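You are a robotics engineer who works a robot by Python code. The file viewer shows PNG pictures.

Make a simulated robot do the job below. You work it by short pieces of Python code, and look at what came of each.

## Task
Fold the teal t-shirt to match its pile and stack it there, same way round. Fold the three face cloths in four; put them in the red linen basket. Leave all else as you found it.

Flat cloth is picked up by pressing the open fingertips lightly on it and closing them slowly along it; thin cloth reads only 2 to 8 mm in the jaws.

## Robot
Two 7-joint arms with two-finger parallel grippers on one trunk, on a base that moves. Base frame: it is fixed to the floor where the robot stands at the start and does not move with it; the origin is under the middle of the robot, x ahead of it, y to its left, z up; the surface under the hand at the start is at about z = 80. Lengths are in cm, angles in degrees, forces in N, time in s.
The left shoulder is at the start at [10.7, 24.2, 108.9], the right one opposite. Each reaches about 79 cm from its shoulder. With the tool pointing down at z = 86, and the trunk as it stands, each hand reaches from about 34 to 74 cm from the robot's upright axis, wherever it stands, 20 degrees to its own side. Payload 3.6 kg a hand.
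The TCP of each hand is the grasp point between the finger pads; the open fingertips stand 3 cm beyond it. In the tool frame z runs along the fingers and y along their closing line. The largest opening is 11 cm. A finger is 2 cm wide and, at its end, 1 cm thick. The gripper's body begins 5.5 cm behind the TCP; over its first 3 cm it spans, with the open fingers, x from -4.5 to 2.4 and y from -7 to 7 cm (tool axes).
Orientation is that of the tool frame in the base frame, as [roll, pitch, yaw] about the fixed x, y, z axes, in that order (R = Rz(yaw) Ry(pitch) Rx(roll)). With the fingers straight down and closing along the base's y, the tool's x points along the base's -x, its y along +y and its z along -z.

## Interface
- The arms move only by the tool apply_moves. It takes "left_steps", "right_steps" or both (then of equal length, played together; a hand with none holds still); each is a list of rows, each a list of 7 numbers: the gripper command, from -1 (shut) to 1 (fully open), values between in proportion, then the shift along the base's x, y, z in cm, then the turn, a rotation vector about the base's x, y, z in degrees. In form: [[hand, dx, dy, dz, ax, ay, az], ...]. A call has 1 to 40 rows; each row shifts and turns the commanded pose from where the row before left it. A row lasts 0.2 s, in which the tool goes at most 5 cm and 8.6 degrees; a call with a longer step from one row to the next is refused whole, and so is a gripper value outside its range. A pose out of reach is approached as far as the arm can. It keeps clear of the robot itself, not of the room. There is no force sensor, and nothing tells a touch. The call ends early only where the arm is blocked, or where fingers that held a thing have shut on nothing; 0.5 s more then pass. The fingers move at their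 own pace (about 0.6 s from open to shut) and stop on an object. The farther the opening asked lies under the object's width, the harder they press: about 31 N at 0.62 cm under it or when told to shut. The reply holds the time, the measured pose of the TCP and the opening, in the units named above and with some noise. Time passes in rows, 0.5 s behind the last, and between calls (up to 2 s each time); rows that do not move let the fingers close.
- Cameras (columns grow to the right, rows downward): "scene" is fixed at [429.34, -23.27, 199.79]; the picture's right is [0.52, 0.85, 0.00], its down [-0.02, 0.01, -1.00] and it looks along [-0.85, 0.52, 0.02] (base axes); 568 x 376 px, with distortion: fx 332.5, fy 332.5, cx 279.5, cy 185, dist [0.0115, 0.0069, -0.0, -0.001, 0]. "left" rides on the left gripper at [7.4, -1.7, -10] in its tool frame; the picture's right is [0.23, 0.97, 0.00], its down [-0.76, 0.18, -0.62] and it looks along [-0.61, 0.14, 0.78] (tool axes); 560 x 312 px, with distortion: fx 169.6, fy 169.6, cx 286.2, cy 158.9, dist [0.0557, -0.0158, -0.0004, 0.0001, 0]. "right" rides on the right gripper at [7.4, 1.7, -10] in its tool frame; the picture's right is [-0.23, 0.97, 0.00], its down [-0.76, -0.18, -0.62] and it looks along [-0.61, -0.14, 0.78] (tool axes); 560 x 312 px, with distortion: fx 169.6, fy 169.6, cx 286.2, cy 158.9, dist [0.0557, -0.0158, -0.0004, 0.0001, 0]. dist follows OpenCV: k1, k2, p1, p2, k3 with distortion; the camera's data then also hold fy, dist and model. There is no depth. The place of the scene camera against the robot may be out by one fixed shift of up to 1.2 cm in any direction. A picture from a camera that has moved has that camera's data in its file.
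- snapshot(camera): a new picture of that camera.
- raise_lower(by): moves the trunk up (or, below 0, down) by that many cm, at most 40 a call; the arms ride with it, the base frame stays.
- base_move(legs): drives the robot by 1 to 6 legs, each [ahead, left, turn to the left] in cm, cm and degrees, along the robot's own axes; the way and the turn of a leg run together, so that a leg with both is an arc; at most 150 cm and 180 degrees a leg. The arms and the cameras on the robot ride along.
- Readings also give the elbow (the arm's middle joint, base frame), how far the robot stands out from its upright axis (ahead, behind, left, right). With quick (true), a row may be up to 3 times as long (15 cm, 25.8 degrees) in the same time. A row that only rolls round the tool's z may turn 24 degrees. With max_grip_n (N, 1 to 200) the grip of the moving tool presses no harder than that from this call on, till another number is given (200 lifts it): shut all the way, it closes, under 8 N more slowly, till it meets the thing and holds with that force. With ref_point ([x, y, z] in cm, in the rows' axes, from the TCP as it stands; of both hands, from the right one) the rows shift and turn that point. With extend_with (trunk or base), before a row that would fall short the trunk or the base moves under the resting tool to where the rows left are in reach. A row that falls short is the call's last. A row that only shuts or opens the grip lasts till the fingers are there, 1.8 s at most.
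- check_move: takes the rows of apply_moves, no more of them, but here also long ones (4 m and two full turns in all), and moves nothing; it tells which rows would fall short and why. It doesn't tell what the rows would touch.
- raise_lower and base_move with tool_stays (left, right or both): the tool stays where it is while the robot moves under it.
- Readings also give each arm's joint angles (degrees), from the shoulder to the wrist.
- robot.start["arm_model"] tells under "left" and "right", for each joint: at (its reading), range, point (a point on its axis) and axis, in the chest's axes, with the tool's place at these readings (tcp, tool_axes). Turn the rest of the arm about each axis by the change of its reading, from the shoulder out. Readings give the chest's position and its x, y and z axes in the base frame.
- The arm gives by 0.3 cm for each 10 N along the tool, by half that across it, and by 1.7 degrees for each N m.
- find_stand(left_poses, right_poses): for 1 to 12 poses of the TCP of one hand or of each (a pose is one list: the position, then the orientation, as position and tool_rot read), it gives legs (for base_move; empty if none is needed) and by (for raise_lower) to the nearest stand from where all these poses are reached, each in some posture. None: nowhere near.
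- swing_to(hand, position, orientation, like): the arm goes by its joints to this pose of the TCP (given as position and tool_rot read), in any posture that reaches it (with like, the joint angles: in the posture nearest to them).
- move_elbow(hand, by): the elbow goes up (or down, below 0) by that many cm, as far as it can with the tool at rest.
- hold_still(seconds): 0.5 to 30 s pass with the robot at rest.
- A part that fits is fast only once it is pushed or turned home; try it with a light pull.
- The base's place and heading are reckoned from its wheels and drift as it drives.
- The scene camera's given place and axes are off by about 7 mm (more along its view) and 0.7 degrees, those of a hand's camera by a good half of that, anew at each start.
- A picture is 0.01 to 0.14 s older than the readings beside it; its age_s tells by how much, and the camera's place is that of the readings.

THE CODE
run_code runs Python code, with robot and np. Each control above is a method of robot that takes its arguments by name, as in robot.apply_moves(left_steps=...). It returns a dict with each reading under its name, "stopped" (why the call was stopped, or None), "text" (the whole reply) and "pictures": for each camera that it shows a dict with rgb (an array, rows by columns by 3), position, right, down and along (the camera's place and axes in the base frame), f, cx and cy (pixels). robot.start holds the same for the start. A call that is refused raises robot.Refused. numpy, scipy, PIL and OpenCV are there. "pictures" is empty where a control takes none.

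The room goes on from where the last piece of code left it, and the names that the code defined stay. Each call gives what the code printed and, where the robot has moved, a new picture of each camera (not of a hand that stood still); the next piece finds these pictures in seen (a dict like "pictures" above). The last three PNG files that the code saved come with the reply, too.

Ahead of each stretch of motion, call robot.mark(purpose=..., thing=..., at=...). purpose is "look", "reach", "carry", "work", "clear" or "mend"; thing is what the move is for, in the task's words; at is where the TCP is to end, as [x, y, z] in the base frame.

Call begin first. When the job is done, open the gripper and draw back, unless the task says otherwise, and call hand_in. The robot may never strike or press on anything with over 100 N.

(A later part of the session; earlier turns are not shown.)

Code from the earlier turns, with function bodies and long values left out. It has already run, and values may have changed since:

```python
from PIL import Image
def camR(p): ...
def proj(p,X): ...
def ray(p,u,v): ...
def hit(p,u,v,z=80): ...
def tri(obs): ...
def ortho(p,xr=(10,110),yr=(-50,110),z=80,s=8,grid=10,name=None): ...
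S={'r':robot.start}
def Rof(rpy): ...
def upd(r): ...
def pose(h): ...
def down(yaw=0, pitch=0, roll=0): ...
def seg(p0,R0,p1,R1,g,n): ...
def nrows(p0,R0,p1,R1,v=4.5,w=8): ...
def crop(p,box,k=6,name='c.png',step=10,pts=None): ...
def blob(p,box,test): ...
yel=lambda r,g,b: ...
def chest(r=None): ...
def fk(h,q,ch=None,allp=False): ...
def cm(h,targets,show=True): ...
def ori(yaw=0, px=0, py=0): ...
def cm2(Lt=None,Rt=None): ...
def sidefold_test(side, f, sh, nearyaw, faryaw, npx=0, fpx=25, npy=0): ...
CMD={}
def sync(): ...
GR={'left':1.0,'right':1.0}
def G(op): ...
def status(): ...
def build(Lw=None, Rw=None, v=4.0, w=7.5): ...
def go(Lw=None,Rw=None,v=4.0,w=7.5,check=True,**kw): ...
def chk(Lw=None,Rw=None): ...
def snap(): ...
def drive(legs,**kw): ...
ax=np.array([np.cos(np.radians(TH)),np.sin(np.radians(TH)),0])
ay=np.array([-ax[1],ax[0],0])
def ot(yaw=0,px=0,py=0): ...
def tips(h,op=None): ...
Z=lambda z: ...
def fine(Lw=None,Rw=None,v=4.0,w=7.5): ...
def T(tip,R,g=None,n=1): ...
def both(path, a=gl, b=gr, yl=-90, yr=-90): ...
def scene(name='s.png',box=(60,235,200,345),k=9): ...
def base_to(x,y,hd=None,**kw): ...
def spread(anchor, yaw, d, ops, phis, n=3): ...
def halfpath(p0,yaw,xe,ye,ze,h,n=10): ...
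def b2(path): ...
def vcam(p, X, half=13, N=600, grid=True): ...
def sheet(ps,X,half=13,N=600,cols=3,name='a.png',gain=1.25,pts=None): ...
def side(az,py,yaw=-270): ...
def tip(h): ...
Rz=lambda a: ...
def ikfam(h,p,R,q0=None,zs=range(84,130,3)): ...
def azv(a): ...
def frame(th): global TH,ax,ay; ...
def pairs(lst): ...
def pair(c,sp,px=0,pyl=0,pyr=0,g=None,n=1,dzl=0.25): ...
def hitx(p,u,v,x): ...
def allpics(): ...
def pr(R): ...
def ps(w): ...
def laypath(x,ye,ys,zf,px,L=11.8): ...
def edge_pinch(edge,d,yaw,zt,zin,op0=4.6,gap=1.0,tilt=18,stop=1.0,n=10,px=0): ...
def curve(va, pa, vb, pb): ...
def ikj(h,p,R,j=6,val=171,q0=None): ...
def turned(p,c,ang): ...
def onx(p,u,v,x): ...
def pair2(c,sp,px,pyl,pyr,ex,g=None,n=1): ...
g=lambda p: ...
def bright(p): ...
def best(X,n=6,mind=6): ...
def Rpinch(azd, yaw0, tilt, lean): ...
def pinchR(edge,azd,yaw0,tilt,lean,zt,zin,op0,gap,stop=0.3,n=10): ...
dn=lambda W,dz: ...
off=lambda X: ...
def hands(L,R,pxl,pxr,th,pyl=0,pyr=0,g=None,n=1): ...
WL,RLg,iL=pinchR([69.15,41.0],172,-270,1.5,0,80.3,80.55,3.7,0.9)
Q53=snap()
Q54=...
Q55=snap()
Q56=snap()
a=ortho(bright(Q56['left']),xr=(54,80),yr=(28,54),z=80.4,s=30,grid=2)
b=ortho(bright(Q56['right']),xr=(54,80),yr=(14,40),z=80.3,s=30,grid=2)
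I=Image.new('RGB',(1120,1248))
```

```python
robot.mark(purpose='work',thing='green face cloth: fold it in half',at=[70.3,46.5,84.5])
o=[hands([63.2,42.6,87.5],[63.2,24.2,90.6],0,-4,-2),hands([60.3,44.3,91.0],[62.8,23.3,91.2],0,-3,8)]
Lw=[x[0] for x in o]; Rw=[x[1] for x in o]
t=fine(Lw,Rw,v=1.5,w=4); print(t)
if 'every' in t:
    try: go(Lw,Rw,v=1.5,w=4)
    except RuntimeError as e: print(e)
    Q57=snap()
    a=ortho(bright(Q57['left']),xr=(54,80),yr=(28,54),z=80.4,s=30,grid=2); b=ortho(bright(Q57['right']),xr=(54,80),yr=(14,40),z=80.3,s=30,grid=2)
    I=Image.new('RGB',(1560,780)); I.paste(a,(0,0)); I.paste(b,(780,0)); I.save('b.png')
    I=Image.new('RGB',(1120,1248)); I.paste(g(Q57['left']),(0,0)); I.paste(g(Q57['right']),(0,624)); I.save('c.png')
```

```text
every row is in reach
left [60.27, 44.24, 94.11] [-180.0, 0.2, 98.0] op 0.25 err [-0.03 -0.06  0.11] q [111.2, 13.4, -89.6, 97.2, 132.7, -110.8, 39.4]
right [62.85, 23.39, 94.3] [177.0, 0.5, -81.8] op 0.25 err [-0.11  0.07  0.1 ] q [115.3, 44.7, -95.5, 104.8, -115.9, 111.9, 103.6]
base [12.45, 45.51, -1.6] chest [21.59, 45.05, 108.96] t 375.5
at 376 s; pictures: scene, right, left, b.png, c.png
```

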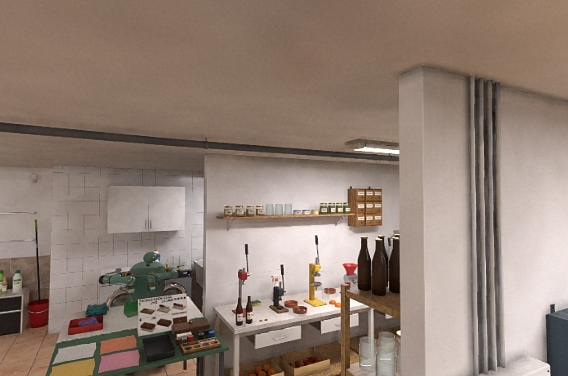

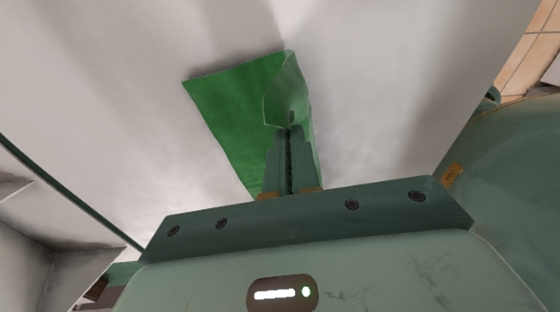

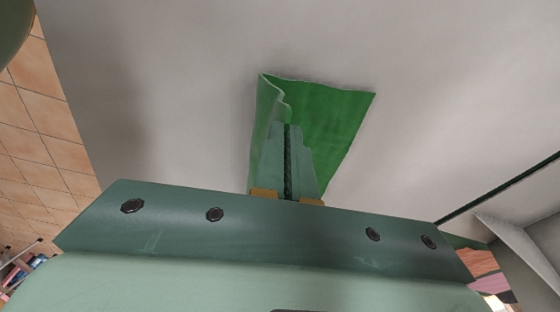

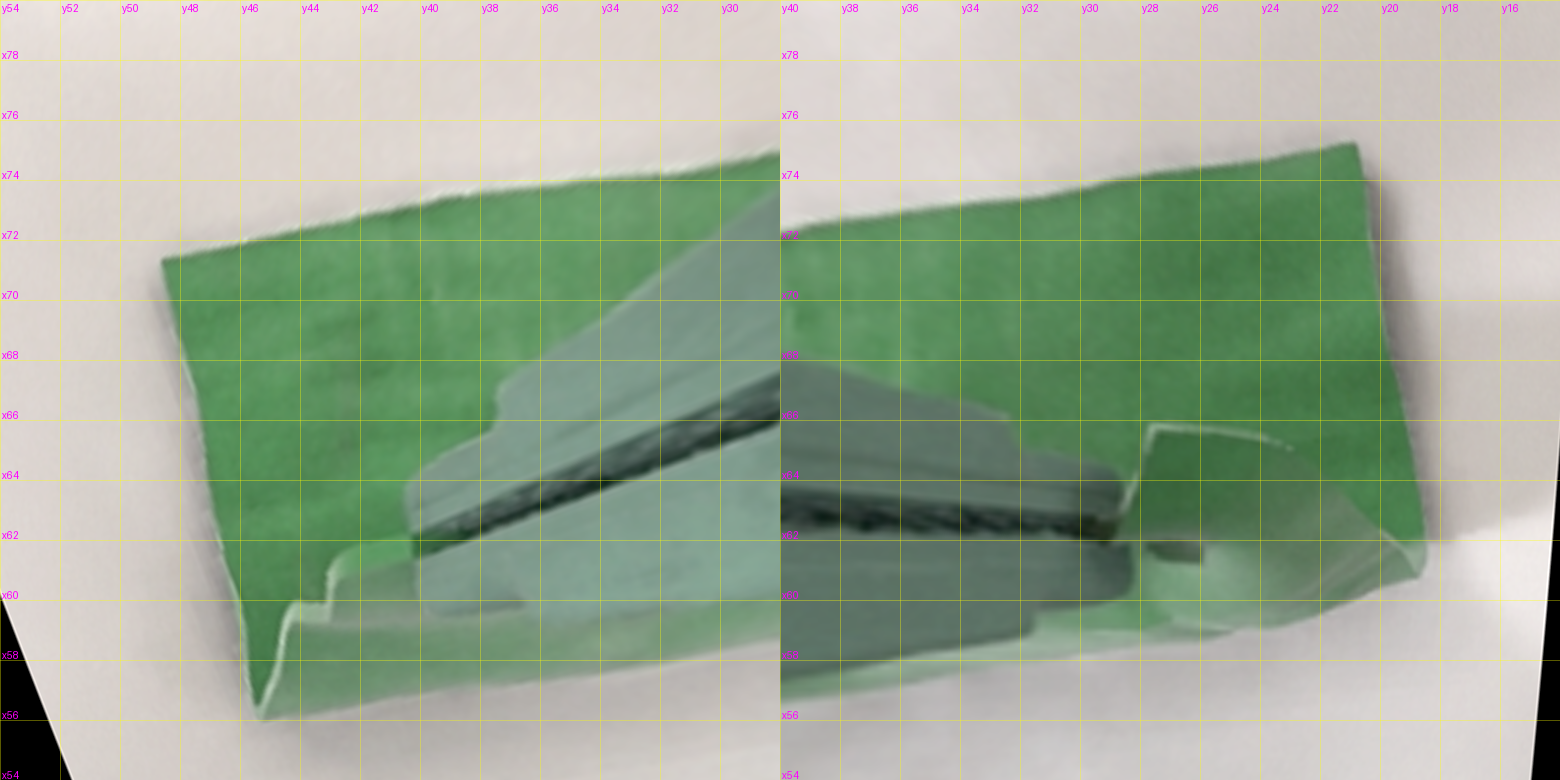

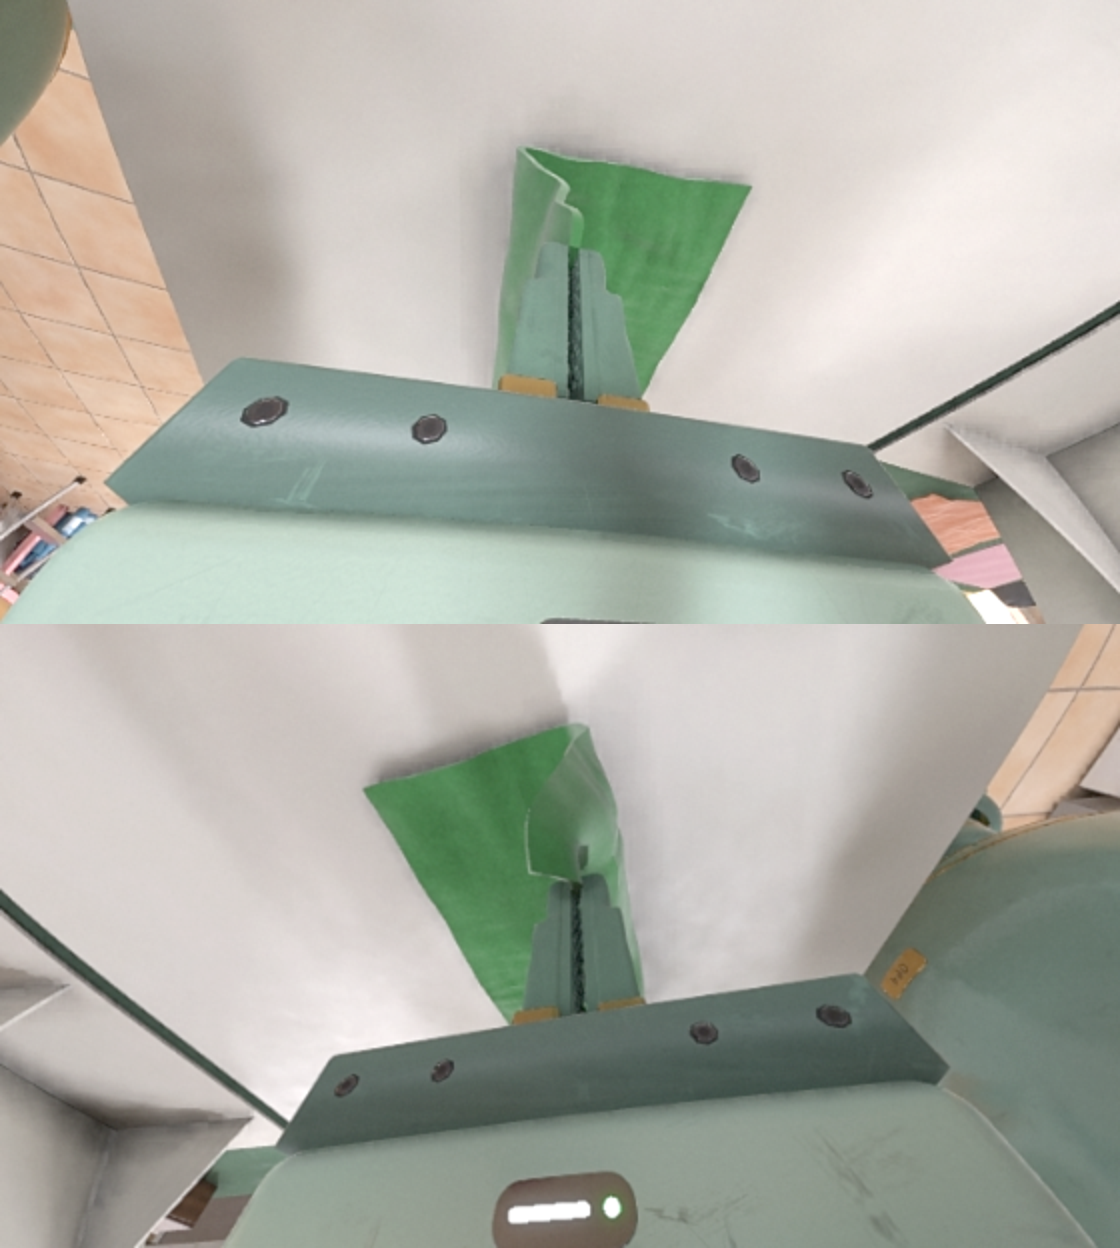

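```python
o=[hands([65.6,44.8,88.4],[68.4,23.5,88.4],-4,-9,8),hands([69.9,44.9,84.2],[73.1,23.4,84.2],-8,-15,8)]
Lw=[x[0] for x in o]; Rw=[x[1] for x in o]
e=hands([70.9,46.2,81.4],[74.1,24.7,81.2],-9,-17,8)
t=fine(Lw+[e[0]],Rw+[e[1]],v=1.5,w=4); print(t)
if 'every' in t:
    try: go(Lw,Rw,v=1.5,w=4)
    except RuntimeError as ex: print(ex)
    Q58=snap()
    a=ortho(bright(Q58['left']),xr=(54,80),yr=(28,54),z=80.4,s=30,grid=2); b=ortho(bright(Q58['right']),xr=(54,80),yr=(14,40),z=80.3,s=30,grid=2)
    I=Image.new('RGB',(1560,780)); I.paste(a,(0,0)); I.paste(b,(780,0)); I.save('b.png')
    a=crop(bright(Q58['left']),(140,30,360,205),k=4,step=500); b=crop(bright(Q58['right']),(210,30,430,205),k=4,step=500)
    I=Image.new('RGB',(1760,700)); I.paste(a,(0,0)); I.paste(b,(880,0)); I.save('c.png')
```

```text
every row is in reach
left [70.21, 44.86, 87.29] [-172.2, 0.5, 98.2] op 0.25 err [-0.1  -0.1   0.12] q [100.1, 5.6, -87.2, 63.2, 129.8, -113.4, 14.6]
right [73.75, 23.67, 87.22] [165.1, 0.8, -81.7] op 0.25 err [-0.12  0.16  0.12] q [107.9, 20.9, -104.6, 55.2, -111.7, 115.9, 74.4]
base [12.45, 45.51, -1.6] chest [21.61, 45.07, 108.96] t 378.0
at 378 s; pictures: scene, right, left, b.png, c.png
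```

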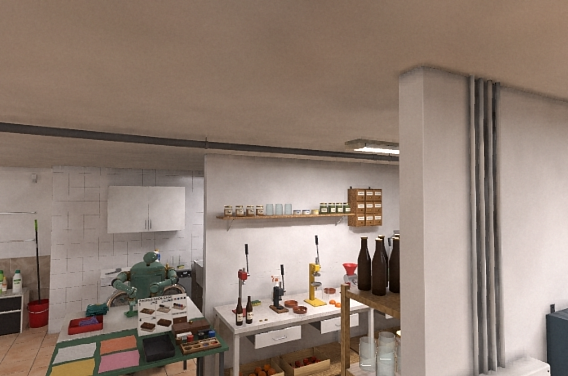

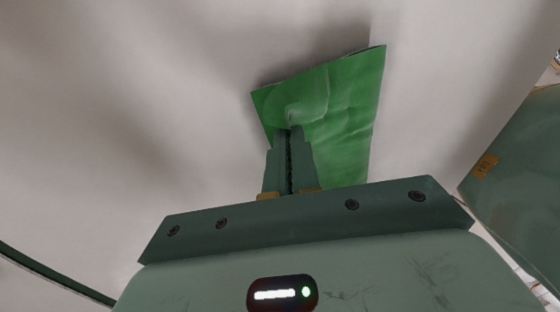

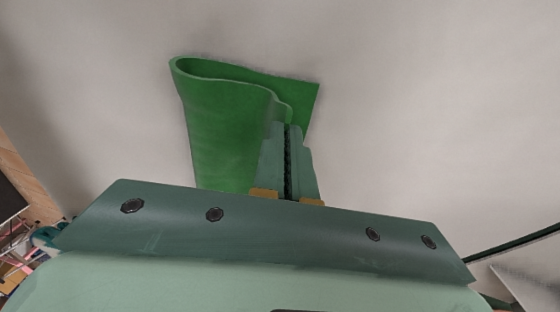

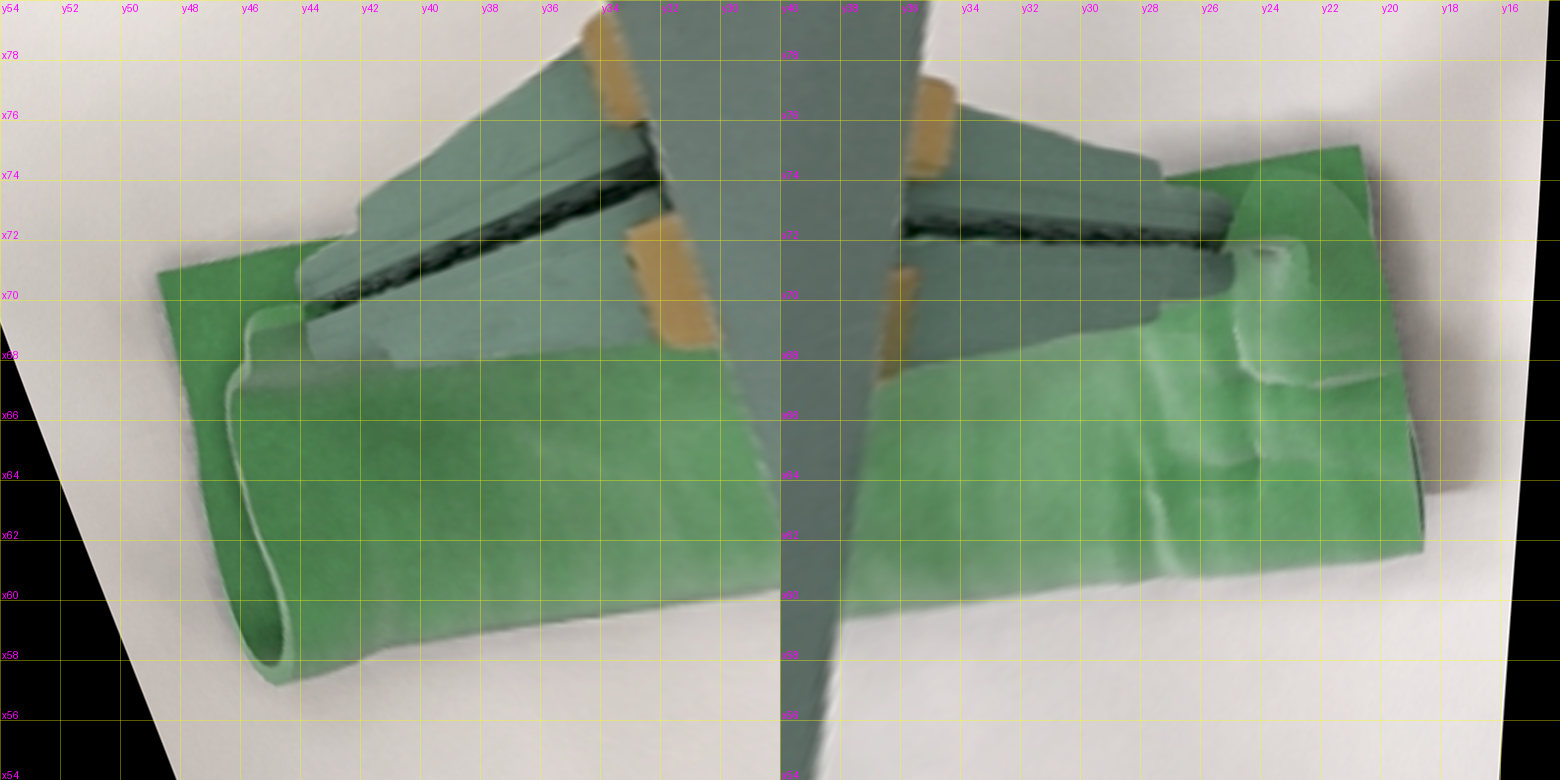

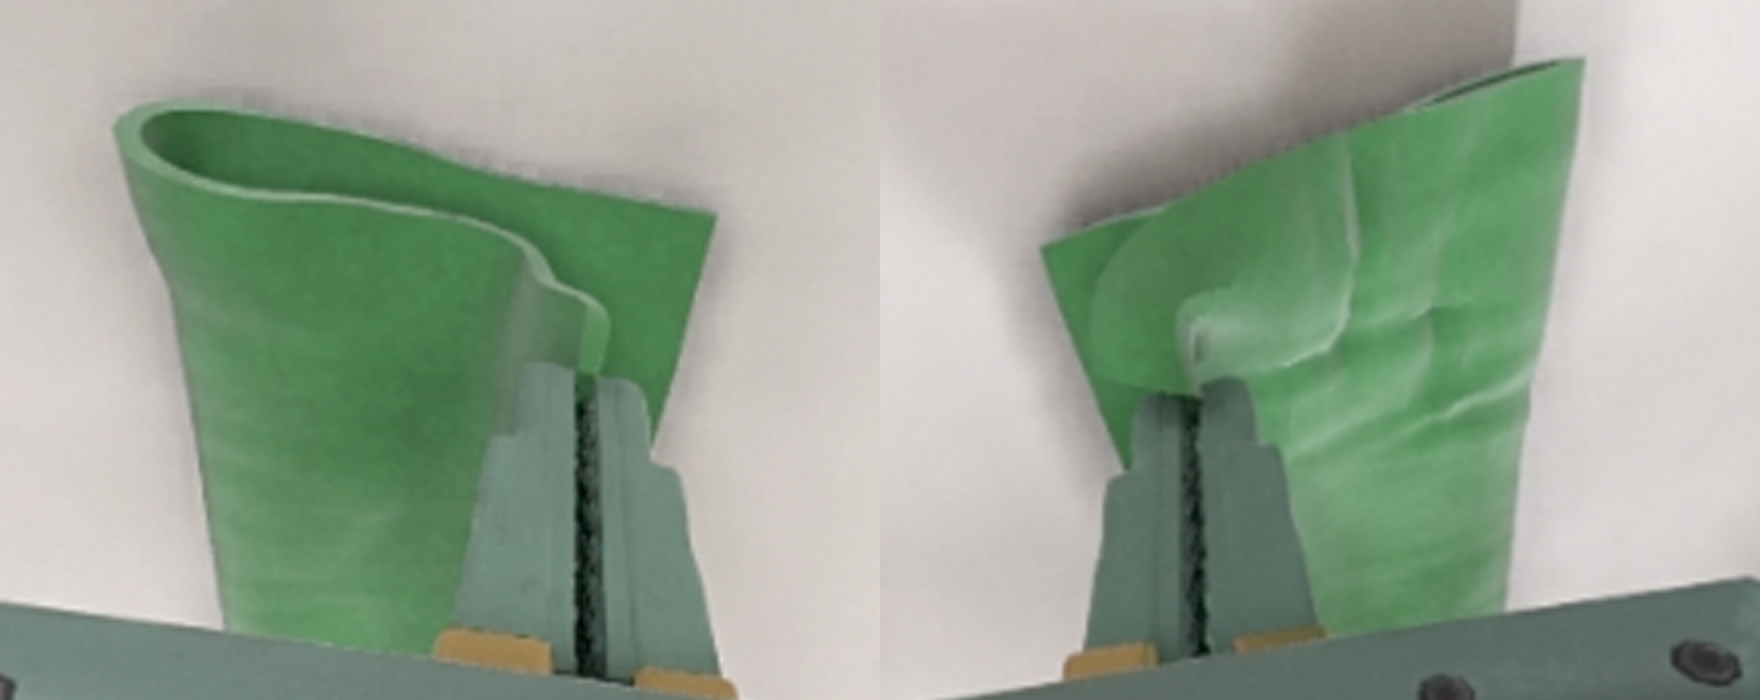

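```python
e=hands([70.9,46.3,81.5],[74.1,24.6,81.3],-9,-17,8)
try: go([e[0]],[e[1]],v=1.2,w=4)
except RuntimeError as ex: print(ex)
GR['left']=-1; GR['right']=-1
robot.mark(purpose='clear',thing='green face cloth',at=[68,21,90])
frame(8.5)
tl_,tr_=tip('left'),tip('right'); RL,RR=CMD['left'][1],CMD['right'][1]
Lw=[];Rw=[]
for op in(1.0,2.0):
    Lw.append(T(tl_+ax*(op-0.3)/2+Z(0.3*op),RL,G(op),1)); Rw.append(T(tr_+ax*(op-0.3)/2+Z(0.45*op),RR,G(op),1))
Lw+=[T(tl_+ax*0.5+Z(3.5),RL,G(2.6),2),T([70,53,90],ot(-93,-3,0),G(3.2)),T([68,62,95],ot(-95,0,-5),G(3.6))]
Rw+=[T(tr_+ax*0.6+ay*0.5+Z(4.2),RR,G(2.6),2),T([71,23,88],ot(-228,-6,0),G(3.6)),T([68,21,87],ot(-180,0,5),G(4.3))]
t=fine(Lw,Rw); print(t)
if 'every' in t:
    go(Lw,Rw)
    Q59=snap()
    a=ortho(bright(Q59['left']),xr=(52,80),yr=(14,54),z=80.8,s=22,grid=2); b=ortho(bright(Q59['right']),xr=(52,80),yr=(14,54),z=80.8,s=22,grid=2)
    I=Image.new('RGB',(1760,616)); I.paste(a,(0,0)); I.paste(b,(880,0)); I.save('b.png')
    I=Image.new('RGB',(1120,1248)); I.paste(g(Q59['left']),(0,0)); I.paste(g(Q59['right']),(0,624)); I.save('c.png')
```

```text
left [71.25, 46.23, 84.62] [-171.0, 0.7, 98.4] op 0.25 err [-0.11 -0.14  0.16] q [96.9, 6.0, -86.6, 59.5, 127.3, -112.2, 9.8]
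right [74.79, 24.9, 84.27] [163.1, 0.8, -81.8] op 0.25 err [-0.18  0.18  0.1 ] q [104.1, 14.1, -106.0, 43.6, -111.1, 116.1, 69.5]
base [12.45, 45.5, -1.6] chest [21.6, 45.06, 108.97] t 379.1
every row is in reach
left [68.0, 62.37, 98.06] [179.5, 5.0, 93.5] op 3.56 err [0.04 0.11 0.07] q [109.3, 39.9, -81.5, 95.5, 137.4, -119.2, 12.1]
right [67.95, 20.65, 90.03] [-174.9, 0.1, 8.6] op 4.21 err [-0.09 -0.09  0.04] q [114.0, 44.8, -102.8, 93.7, -108.7, 96.6, 7.8]
base [12.45, 45.51, -1.6] chest [21.62, 45.06, 108.96] t 383.1
at 383 s; pictures: scene, right, left, b.png, c.png
```

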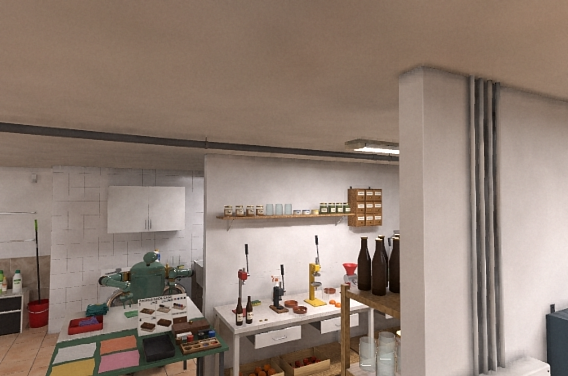

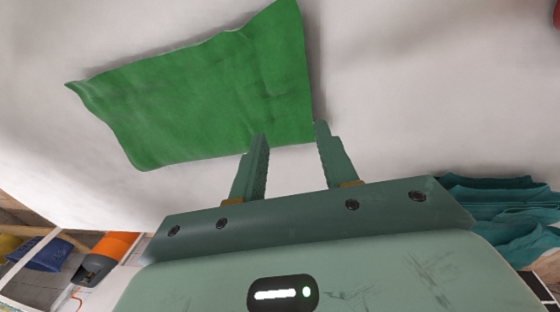

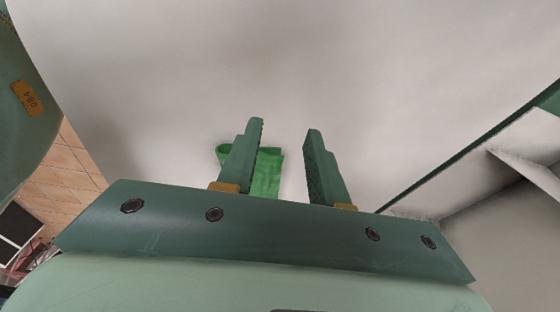

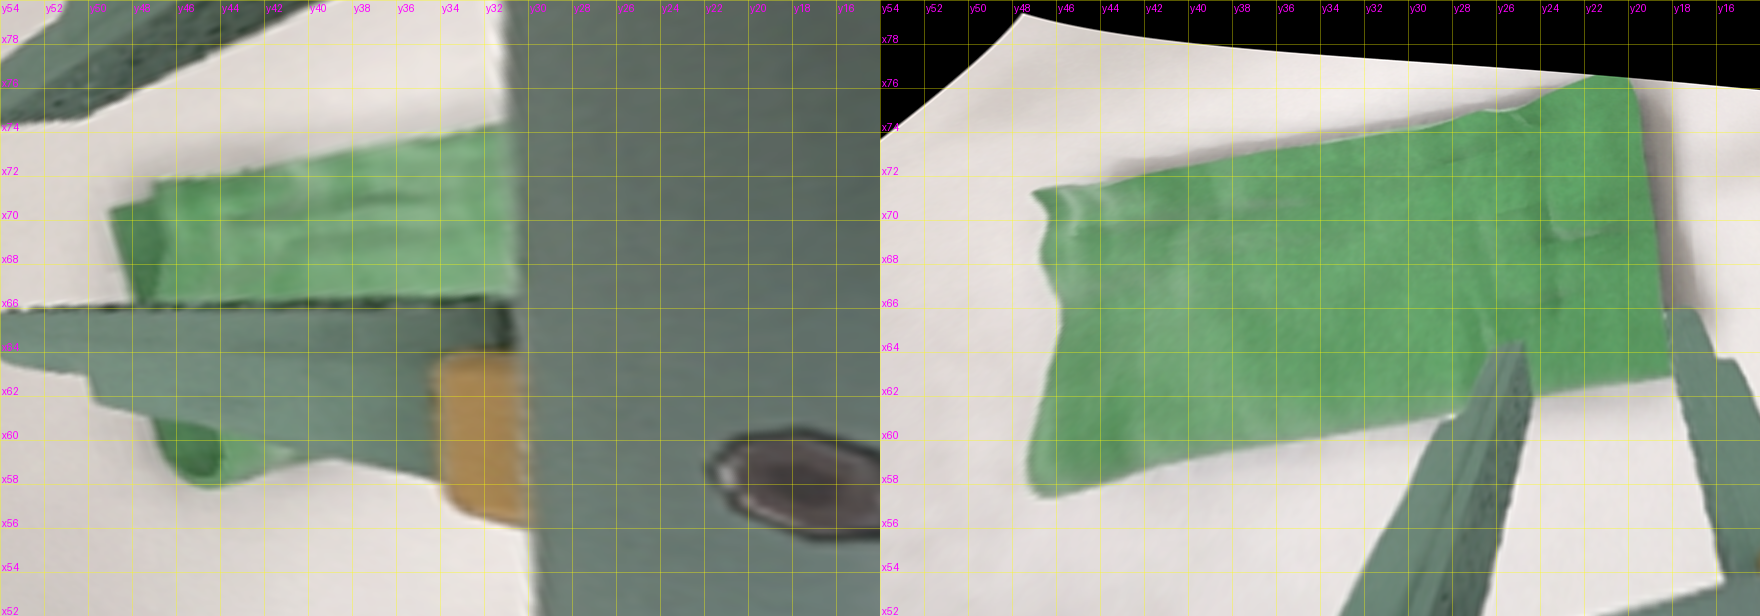

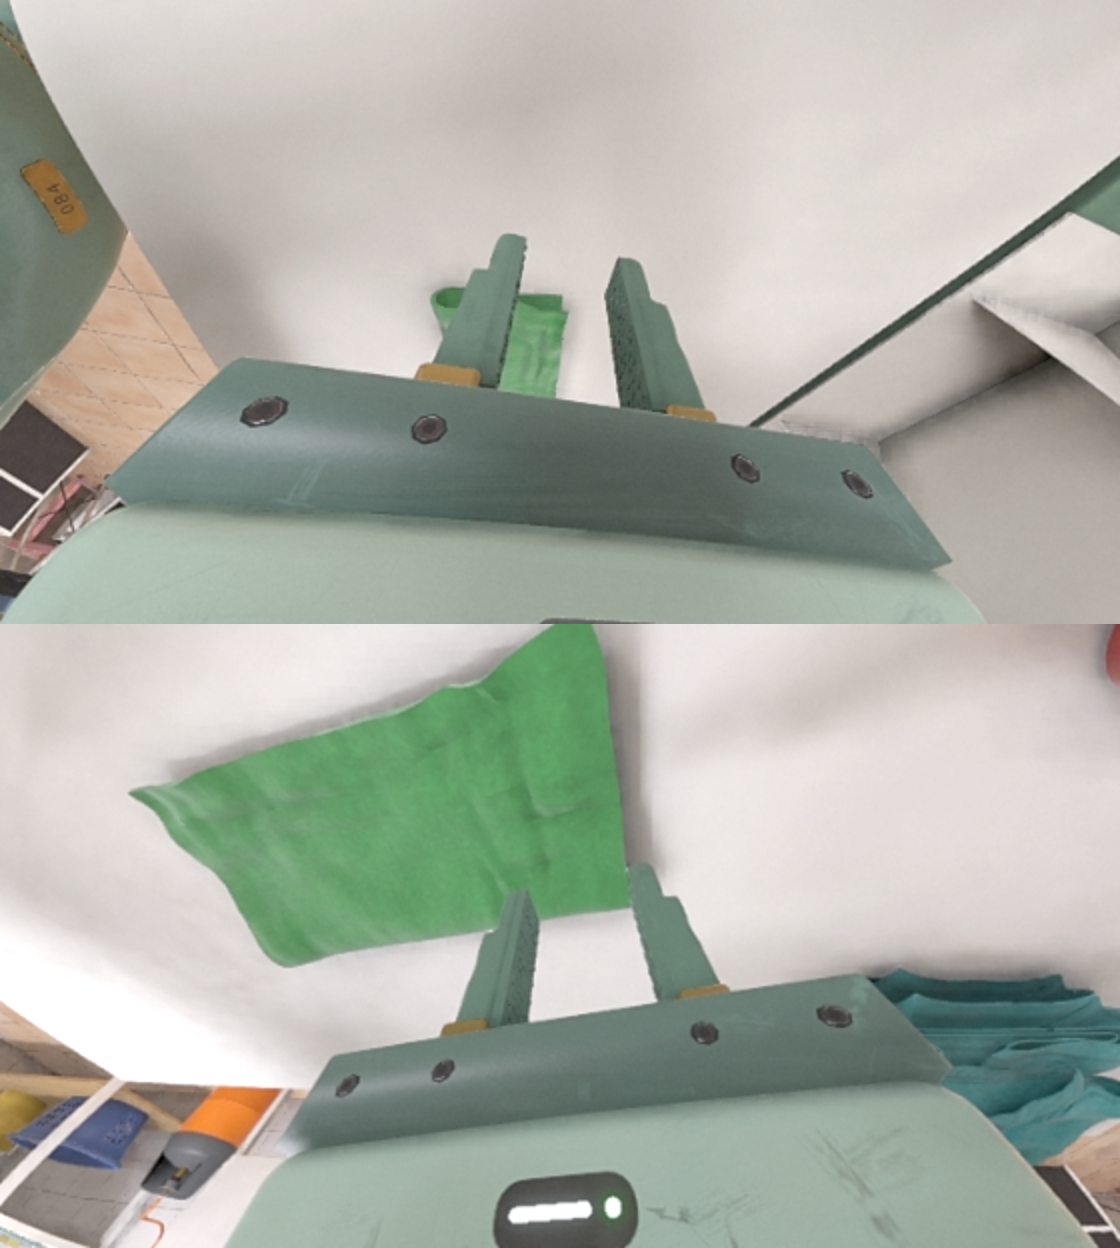

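```python
WR,Rp,iR=pinchR([69.4,18.8],98.5,-270,5,0,79.65,80.15,4.8,0.9,stop=0.5,n=11)
print(Rp.apply([1,0,0]),Rp.apply([0,0,1]),iR,[np.round(w[0]+w[1].apply([0,0,3]),2) for w in (WR[0],WR[-1])])
P_=np.array([iR[0],iR[1],0]); E_=np.array([65.0,44.3,0]); L_=E_-P_
arc=[T(P_+L_*0.09+Z(84.5),ot(-180,0,5),-1),T(P_+L_*0.28+Z(88.5),ot(-180,0,3)),T(P_+L_*0.5+Z(90.4),ot(-180,0,0)),T(P_+L_*0.77+Z(87.2),ot(-180,0,-5)),T(E_+Z(81.9),ot(-180,0,-10))]
print(fine(None,[WR[0],WR[-1]]+arc,v=2.5))
robot.mark(purpose='work',thing='green face cloth: second fold',at=[float(a) for a in arc[-1][0]])
try:
    go(None,[(WR[0][0],Rp,WR[0][2],4)]+WR[1:]+[(WR[-1][0],Rp,-1,1)])
    if 0.38<S['r']['right_opening']<1.0: go(None,arc[:3],v=2.2)
except RuntimeError as ex:
    print(ex); GR['right']=G(S['r']['right_opening'])
Q60=snap()
I=Image.new('RGB',(1120,1248)); I.paste(g(Q60['left']),(0,0)); I.paste(g(Q60['right']),(0,624)); I.save('c.png')
ortho(bright(Q60['right']),xr=(52,80),yr=(18,54),z=80.7,s=25,grid=2,name='b.png')
```

```text
[0.99 0.15 0.  ] [-0.01  0.09 -1.  ] [68.83 22.64  0.  ] [array([69.18, 20.27, 79.94]), array([68.86, 22.39, 80.13])]
every row is in reach
left [67.97, 62.37, 98.07] [179.5, 5.0, 93.5] op 3.56 err [0.01 0.11 0.08] q [109.3, 39.8, -81.5, 95.5, 137.4, -119.2, 12.1]
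right [68.84, 21.92, 83.31] [-174.8, -0.2, 8.3] op 0.79 err [-0.06 -0.21  0.19] q [105.4, 41.6, -102.9, 90.1, -111.2, 88.6, 11.5]
base [12.45, 45.51, -1.6] chest [21.59, 45.09, 108.96] t 386.7
left [68.01, 62.37, 98.05] [179.5, 5.0, 93.5] op 3.56 err [0.05 0.11 0.06] q [109.3, 39.8, -81.5, 95.5, 137.4, -119.2, 12.1]
right [66.83, 33.39, 93.51] [-179.9, -0.1, 8.3] op 0.79 err [-0.08 -0.08  0.11] q [117.1, 26.2, -100.1, 92.4, -110.8, 102.6, 22.9]
base [12.45, 45.51, -1.6] chest [21.63, 45.09, 108.96] t 389.0
at 389 s; pictures: scene, right, c.png, b.png
```

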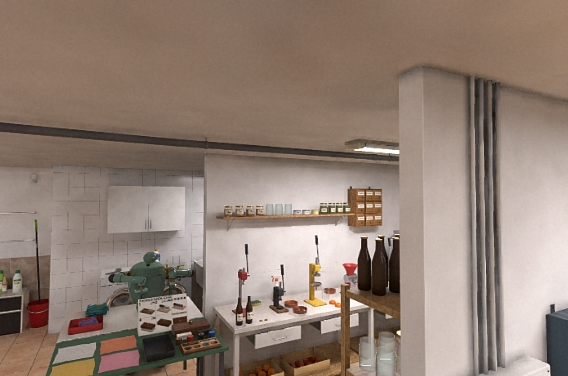

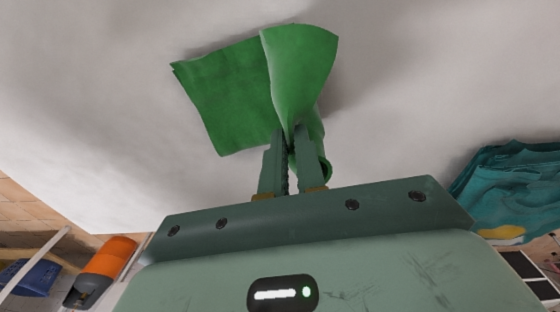

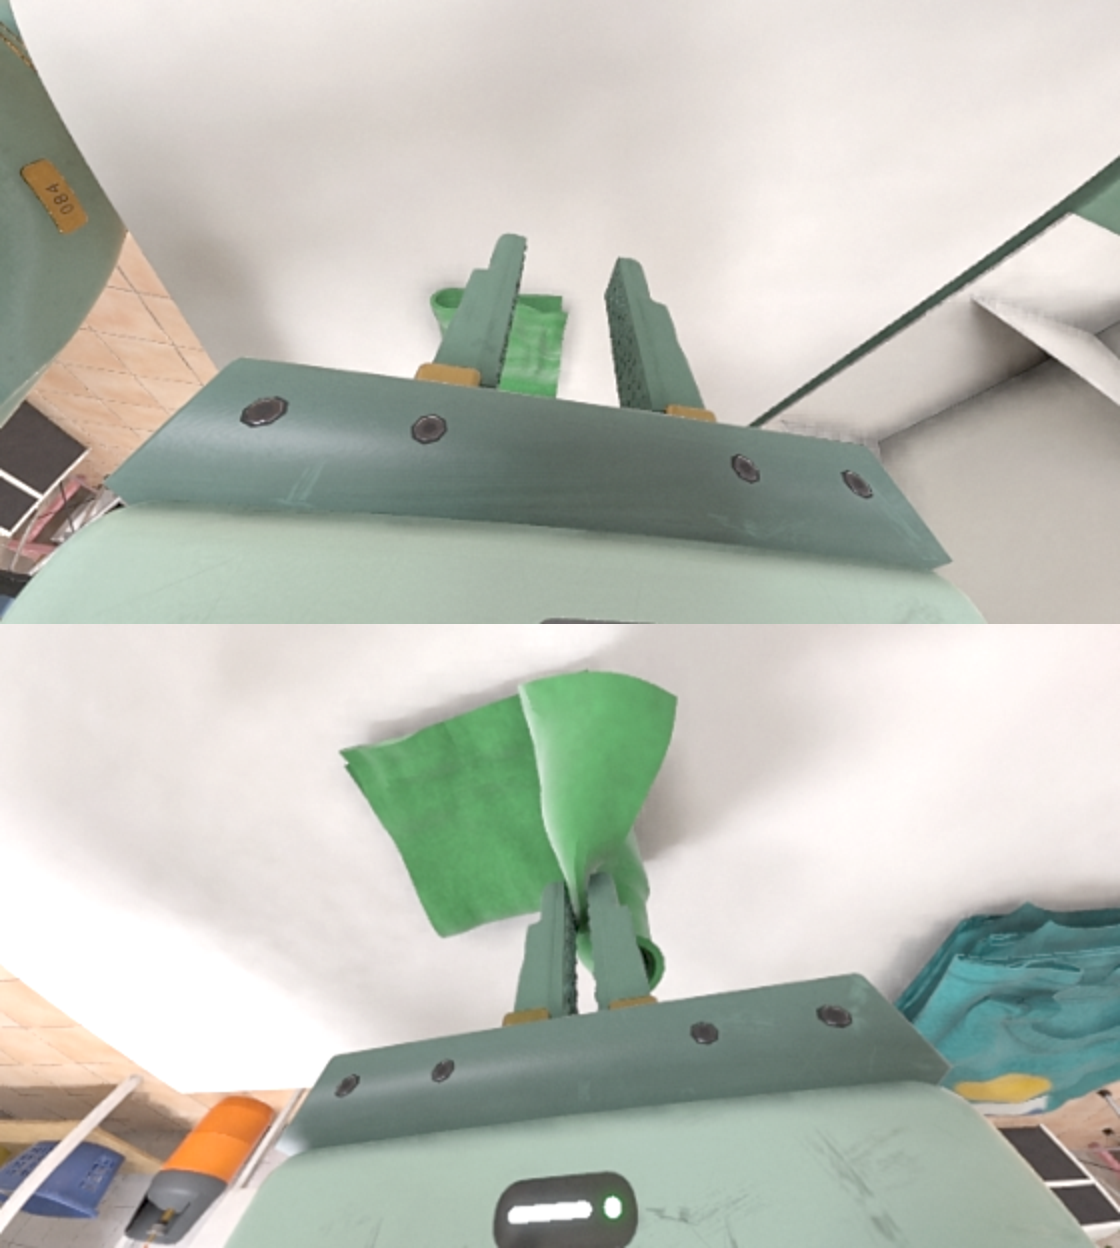

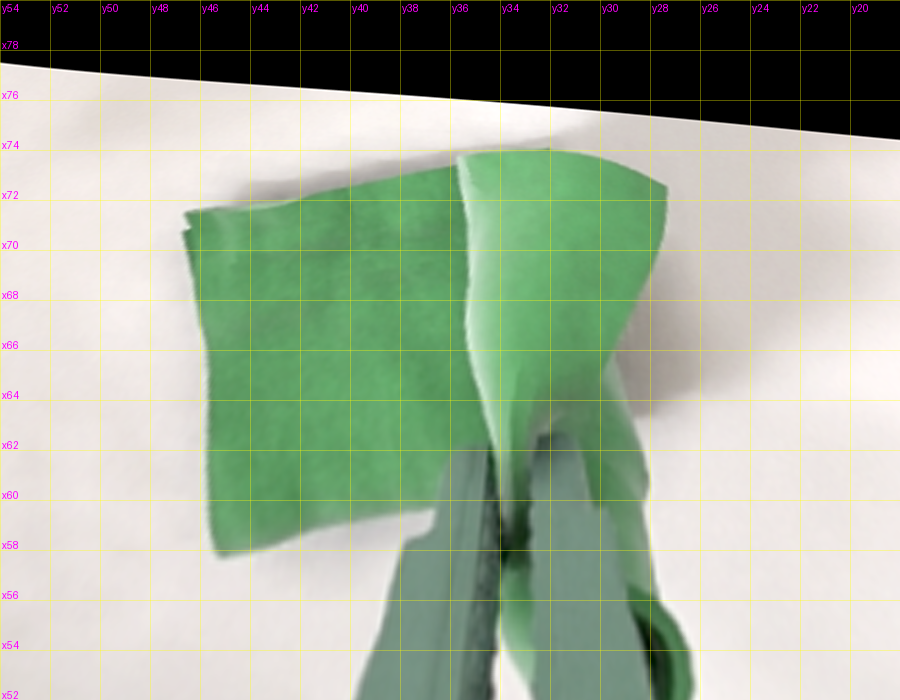

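```python
E_=np.array([65.1,43.2,0])
Rw=[T(E_-ay*4.7+Z(87.2),ot(-180,0,-6),-1),T(E_+Z(82.0),ot(-180,0,-14))]
for op,dz in[(1.8,0.1),(3.2,0.5),(4.6,1.1)]:
    Rw.append(T(E_+ay*0.12*op+Z(82.0+dz),ot(-180,0,-14),G(op),1))
Rw+=[T(E_+ay*1.2+Z(86.5),ot(-180,0,-10),G(5),2),T(E_+ay*2.0+Z(88),ot(-180,0,-7),G(6),1)]
t=fine(None,Rw,v=2.2); print(t)
if 'every' in t:
    go(None,Rw,v=2.2)
    Q61=snap()
    ortho(bright(Q61['right']),xr=(54,78),yr=(27,53),z=81.2,s=34,grid=2,name='b.png')
    V=sheet([bright(Q61['right']),bright(Q61['left'])],[66,41,81.5],half=11,gain=1,N=800,cols=2)
```

```text
every row is in reach
left [68.0, 62.38, 98.04] [179.5, 5.0, 93.5] op 3.56 err [0.04 0.12 0.05] q [109.3, 39.9, -81.5, 95.5, 137.4, -119.2, 12.1]
right [64.69, 45.43, 91.1] [173.2, 0.0, 8.3] op 5.98 err [-0.06 -0.11  0.12] q [115.3, 3.7, -101.6, 81.3, -113.6, 105.6, 32.6]
base [12.45, 45.51, -1.6] chest [21.62, 45.09, 108.96] t 392.1
at 392 s; pictures: scene, right, b.png, a.png
```

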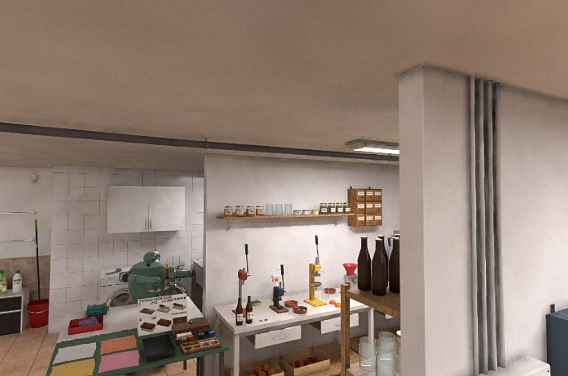

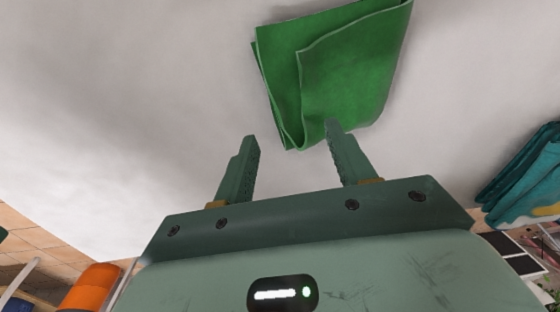

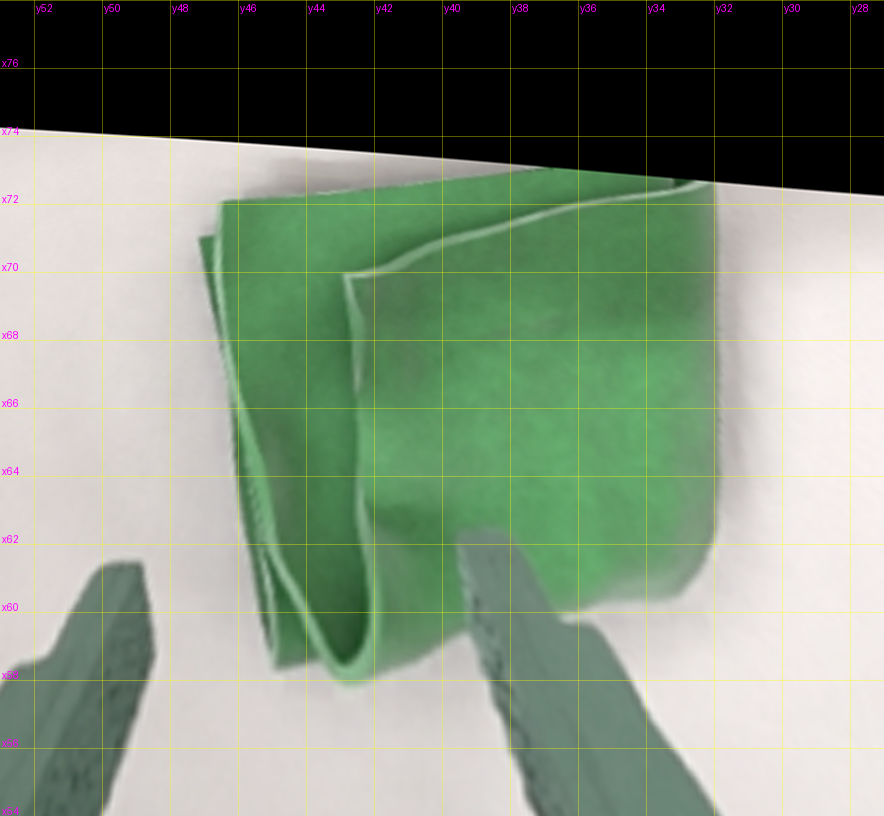

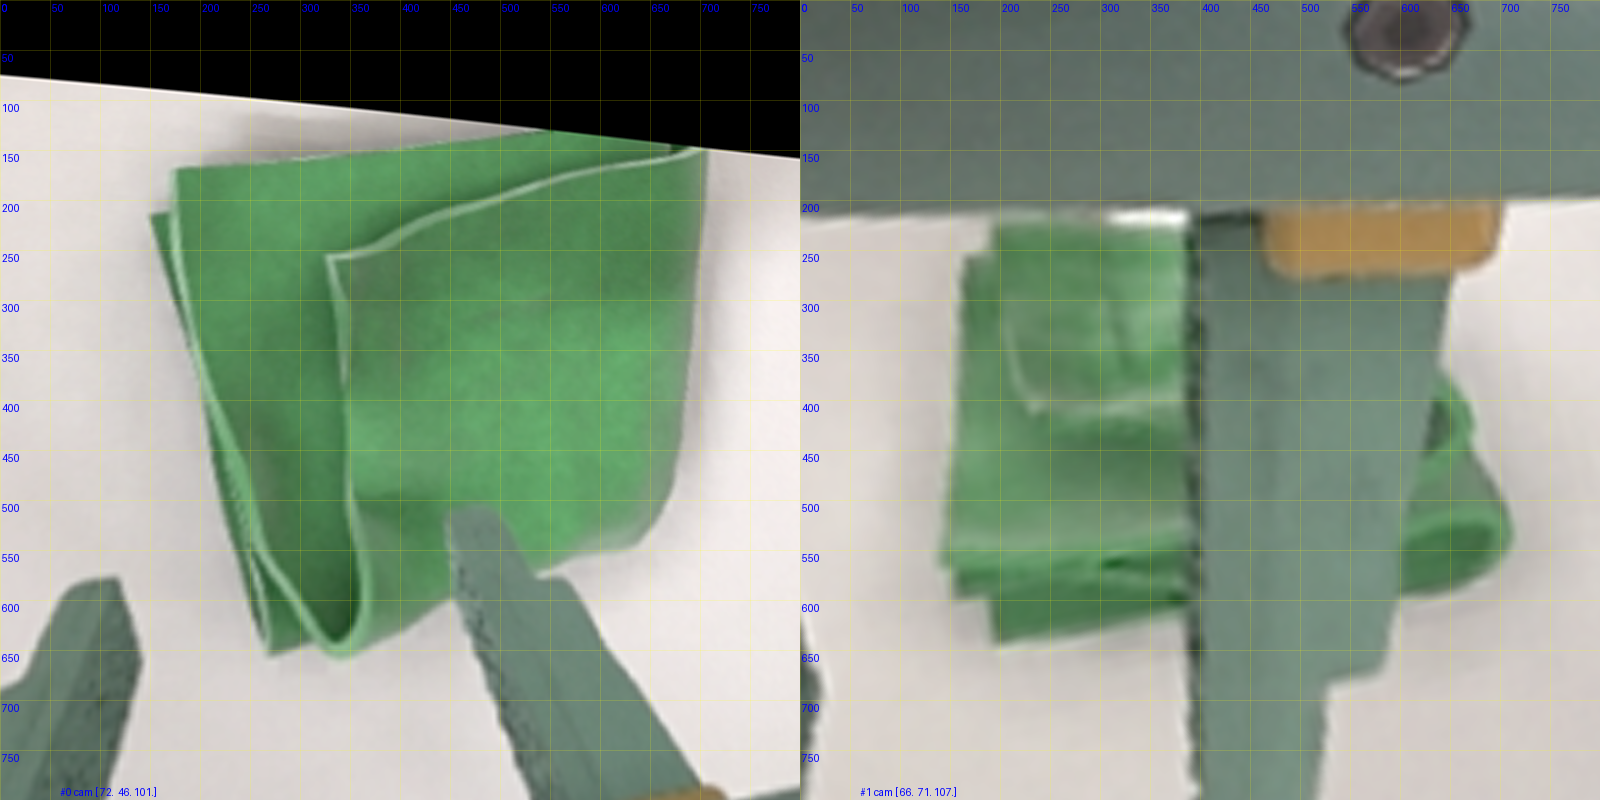

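```python
print('layer4 corner',tri([(V[0],327,257),(V[1],232,410)]),'layer3',tri([(V[0],178,168),(V[1],143,560)]),'layer1',tri([(V[0],150,214),(V[1],192,645)]))
robot.mark(purpose='reach',thing='folded green face cloth',at=[69,39,84])
Rw=[T([68,42.5,89],ot(-225,-4,-3),G(5.6)),T([71.3,39.5,87],ot(-270,-9,0),G(5.2))]
t=fine(None,Rw); print(t)
if 'every' in t:
    go(None,Rw)
    Q62=snap()
    ortho(bright(Q62['right']),xr=(54,80),yr=(27,53),z=81.0,s=34,grid=2,name='b.png')
    V=sheet([bright(Q62['right']),bright(Q61['right'])],[68,40,81.5],half=10,gain=1,N=800,cols=2)
```

```text
layer4 corner (array([70.19, 43.18, 83.06]), [0.09, 0.09]) layer3 (array([72.22, 46.45, 80.92]), [0.12, 0.12]) layer1 (array([71.06, 47.34, 78.74]), [0.15, 0.15])
every row is in reach
left [67.99, 62.4, 98.05] [179.5, 5.0, 93.5] op 3.56 err [0.03 0.14 0.06] q [109.3, 39.8, -81.5, 95.5, 137.4, -119.2, 12.1]
right [71.65, 39.52, 90.0] [170.8, -0.1, -81.4] op 5.08 err [-0.11 -0.05  0.04] q [108.4, 6.3, -97.2, 59.0, -114.6, 113.9, 94.5]
base [12.45, 45.51, -1.6] chest [21.61, 45.12, 108.96] t 395.4
at 395 s; pictures: scene, right, b.png, a.png
```

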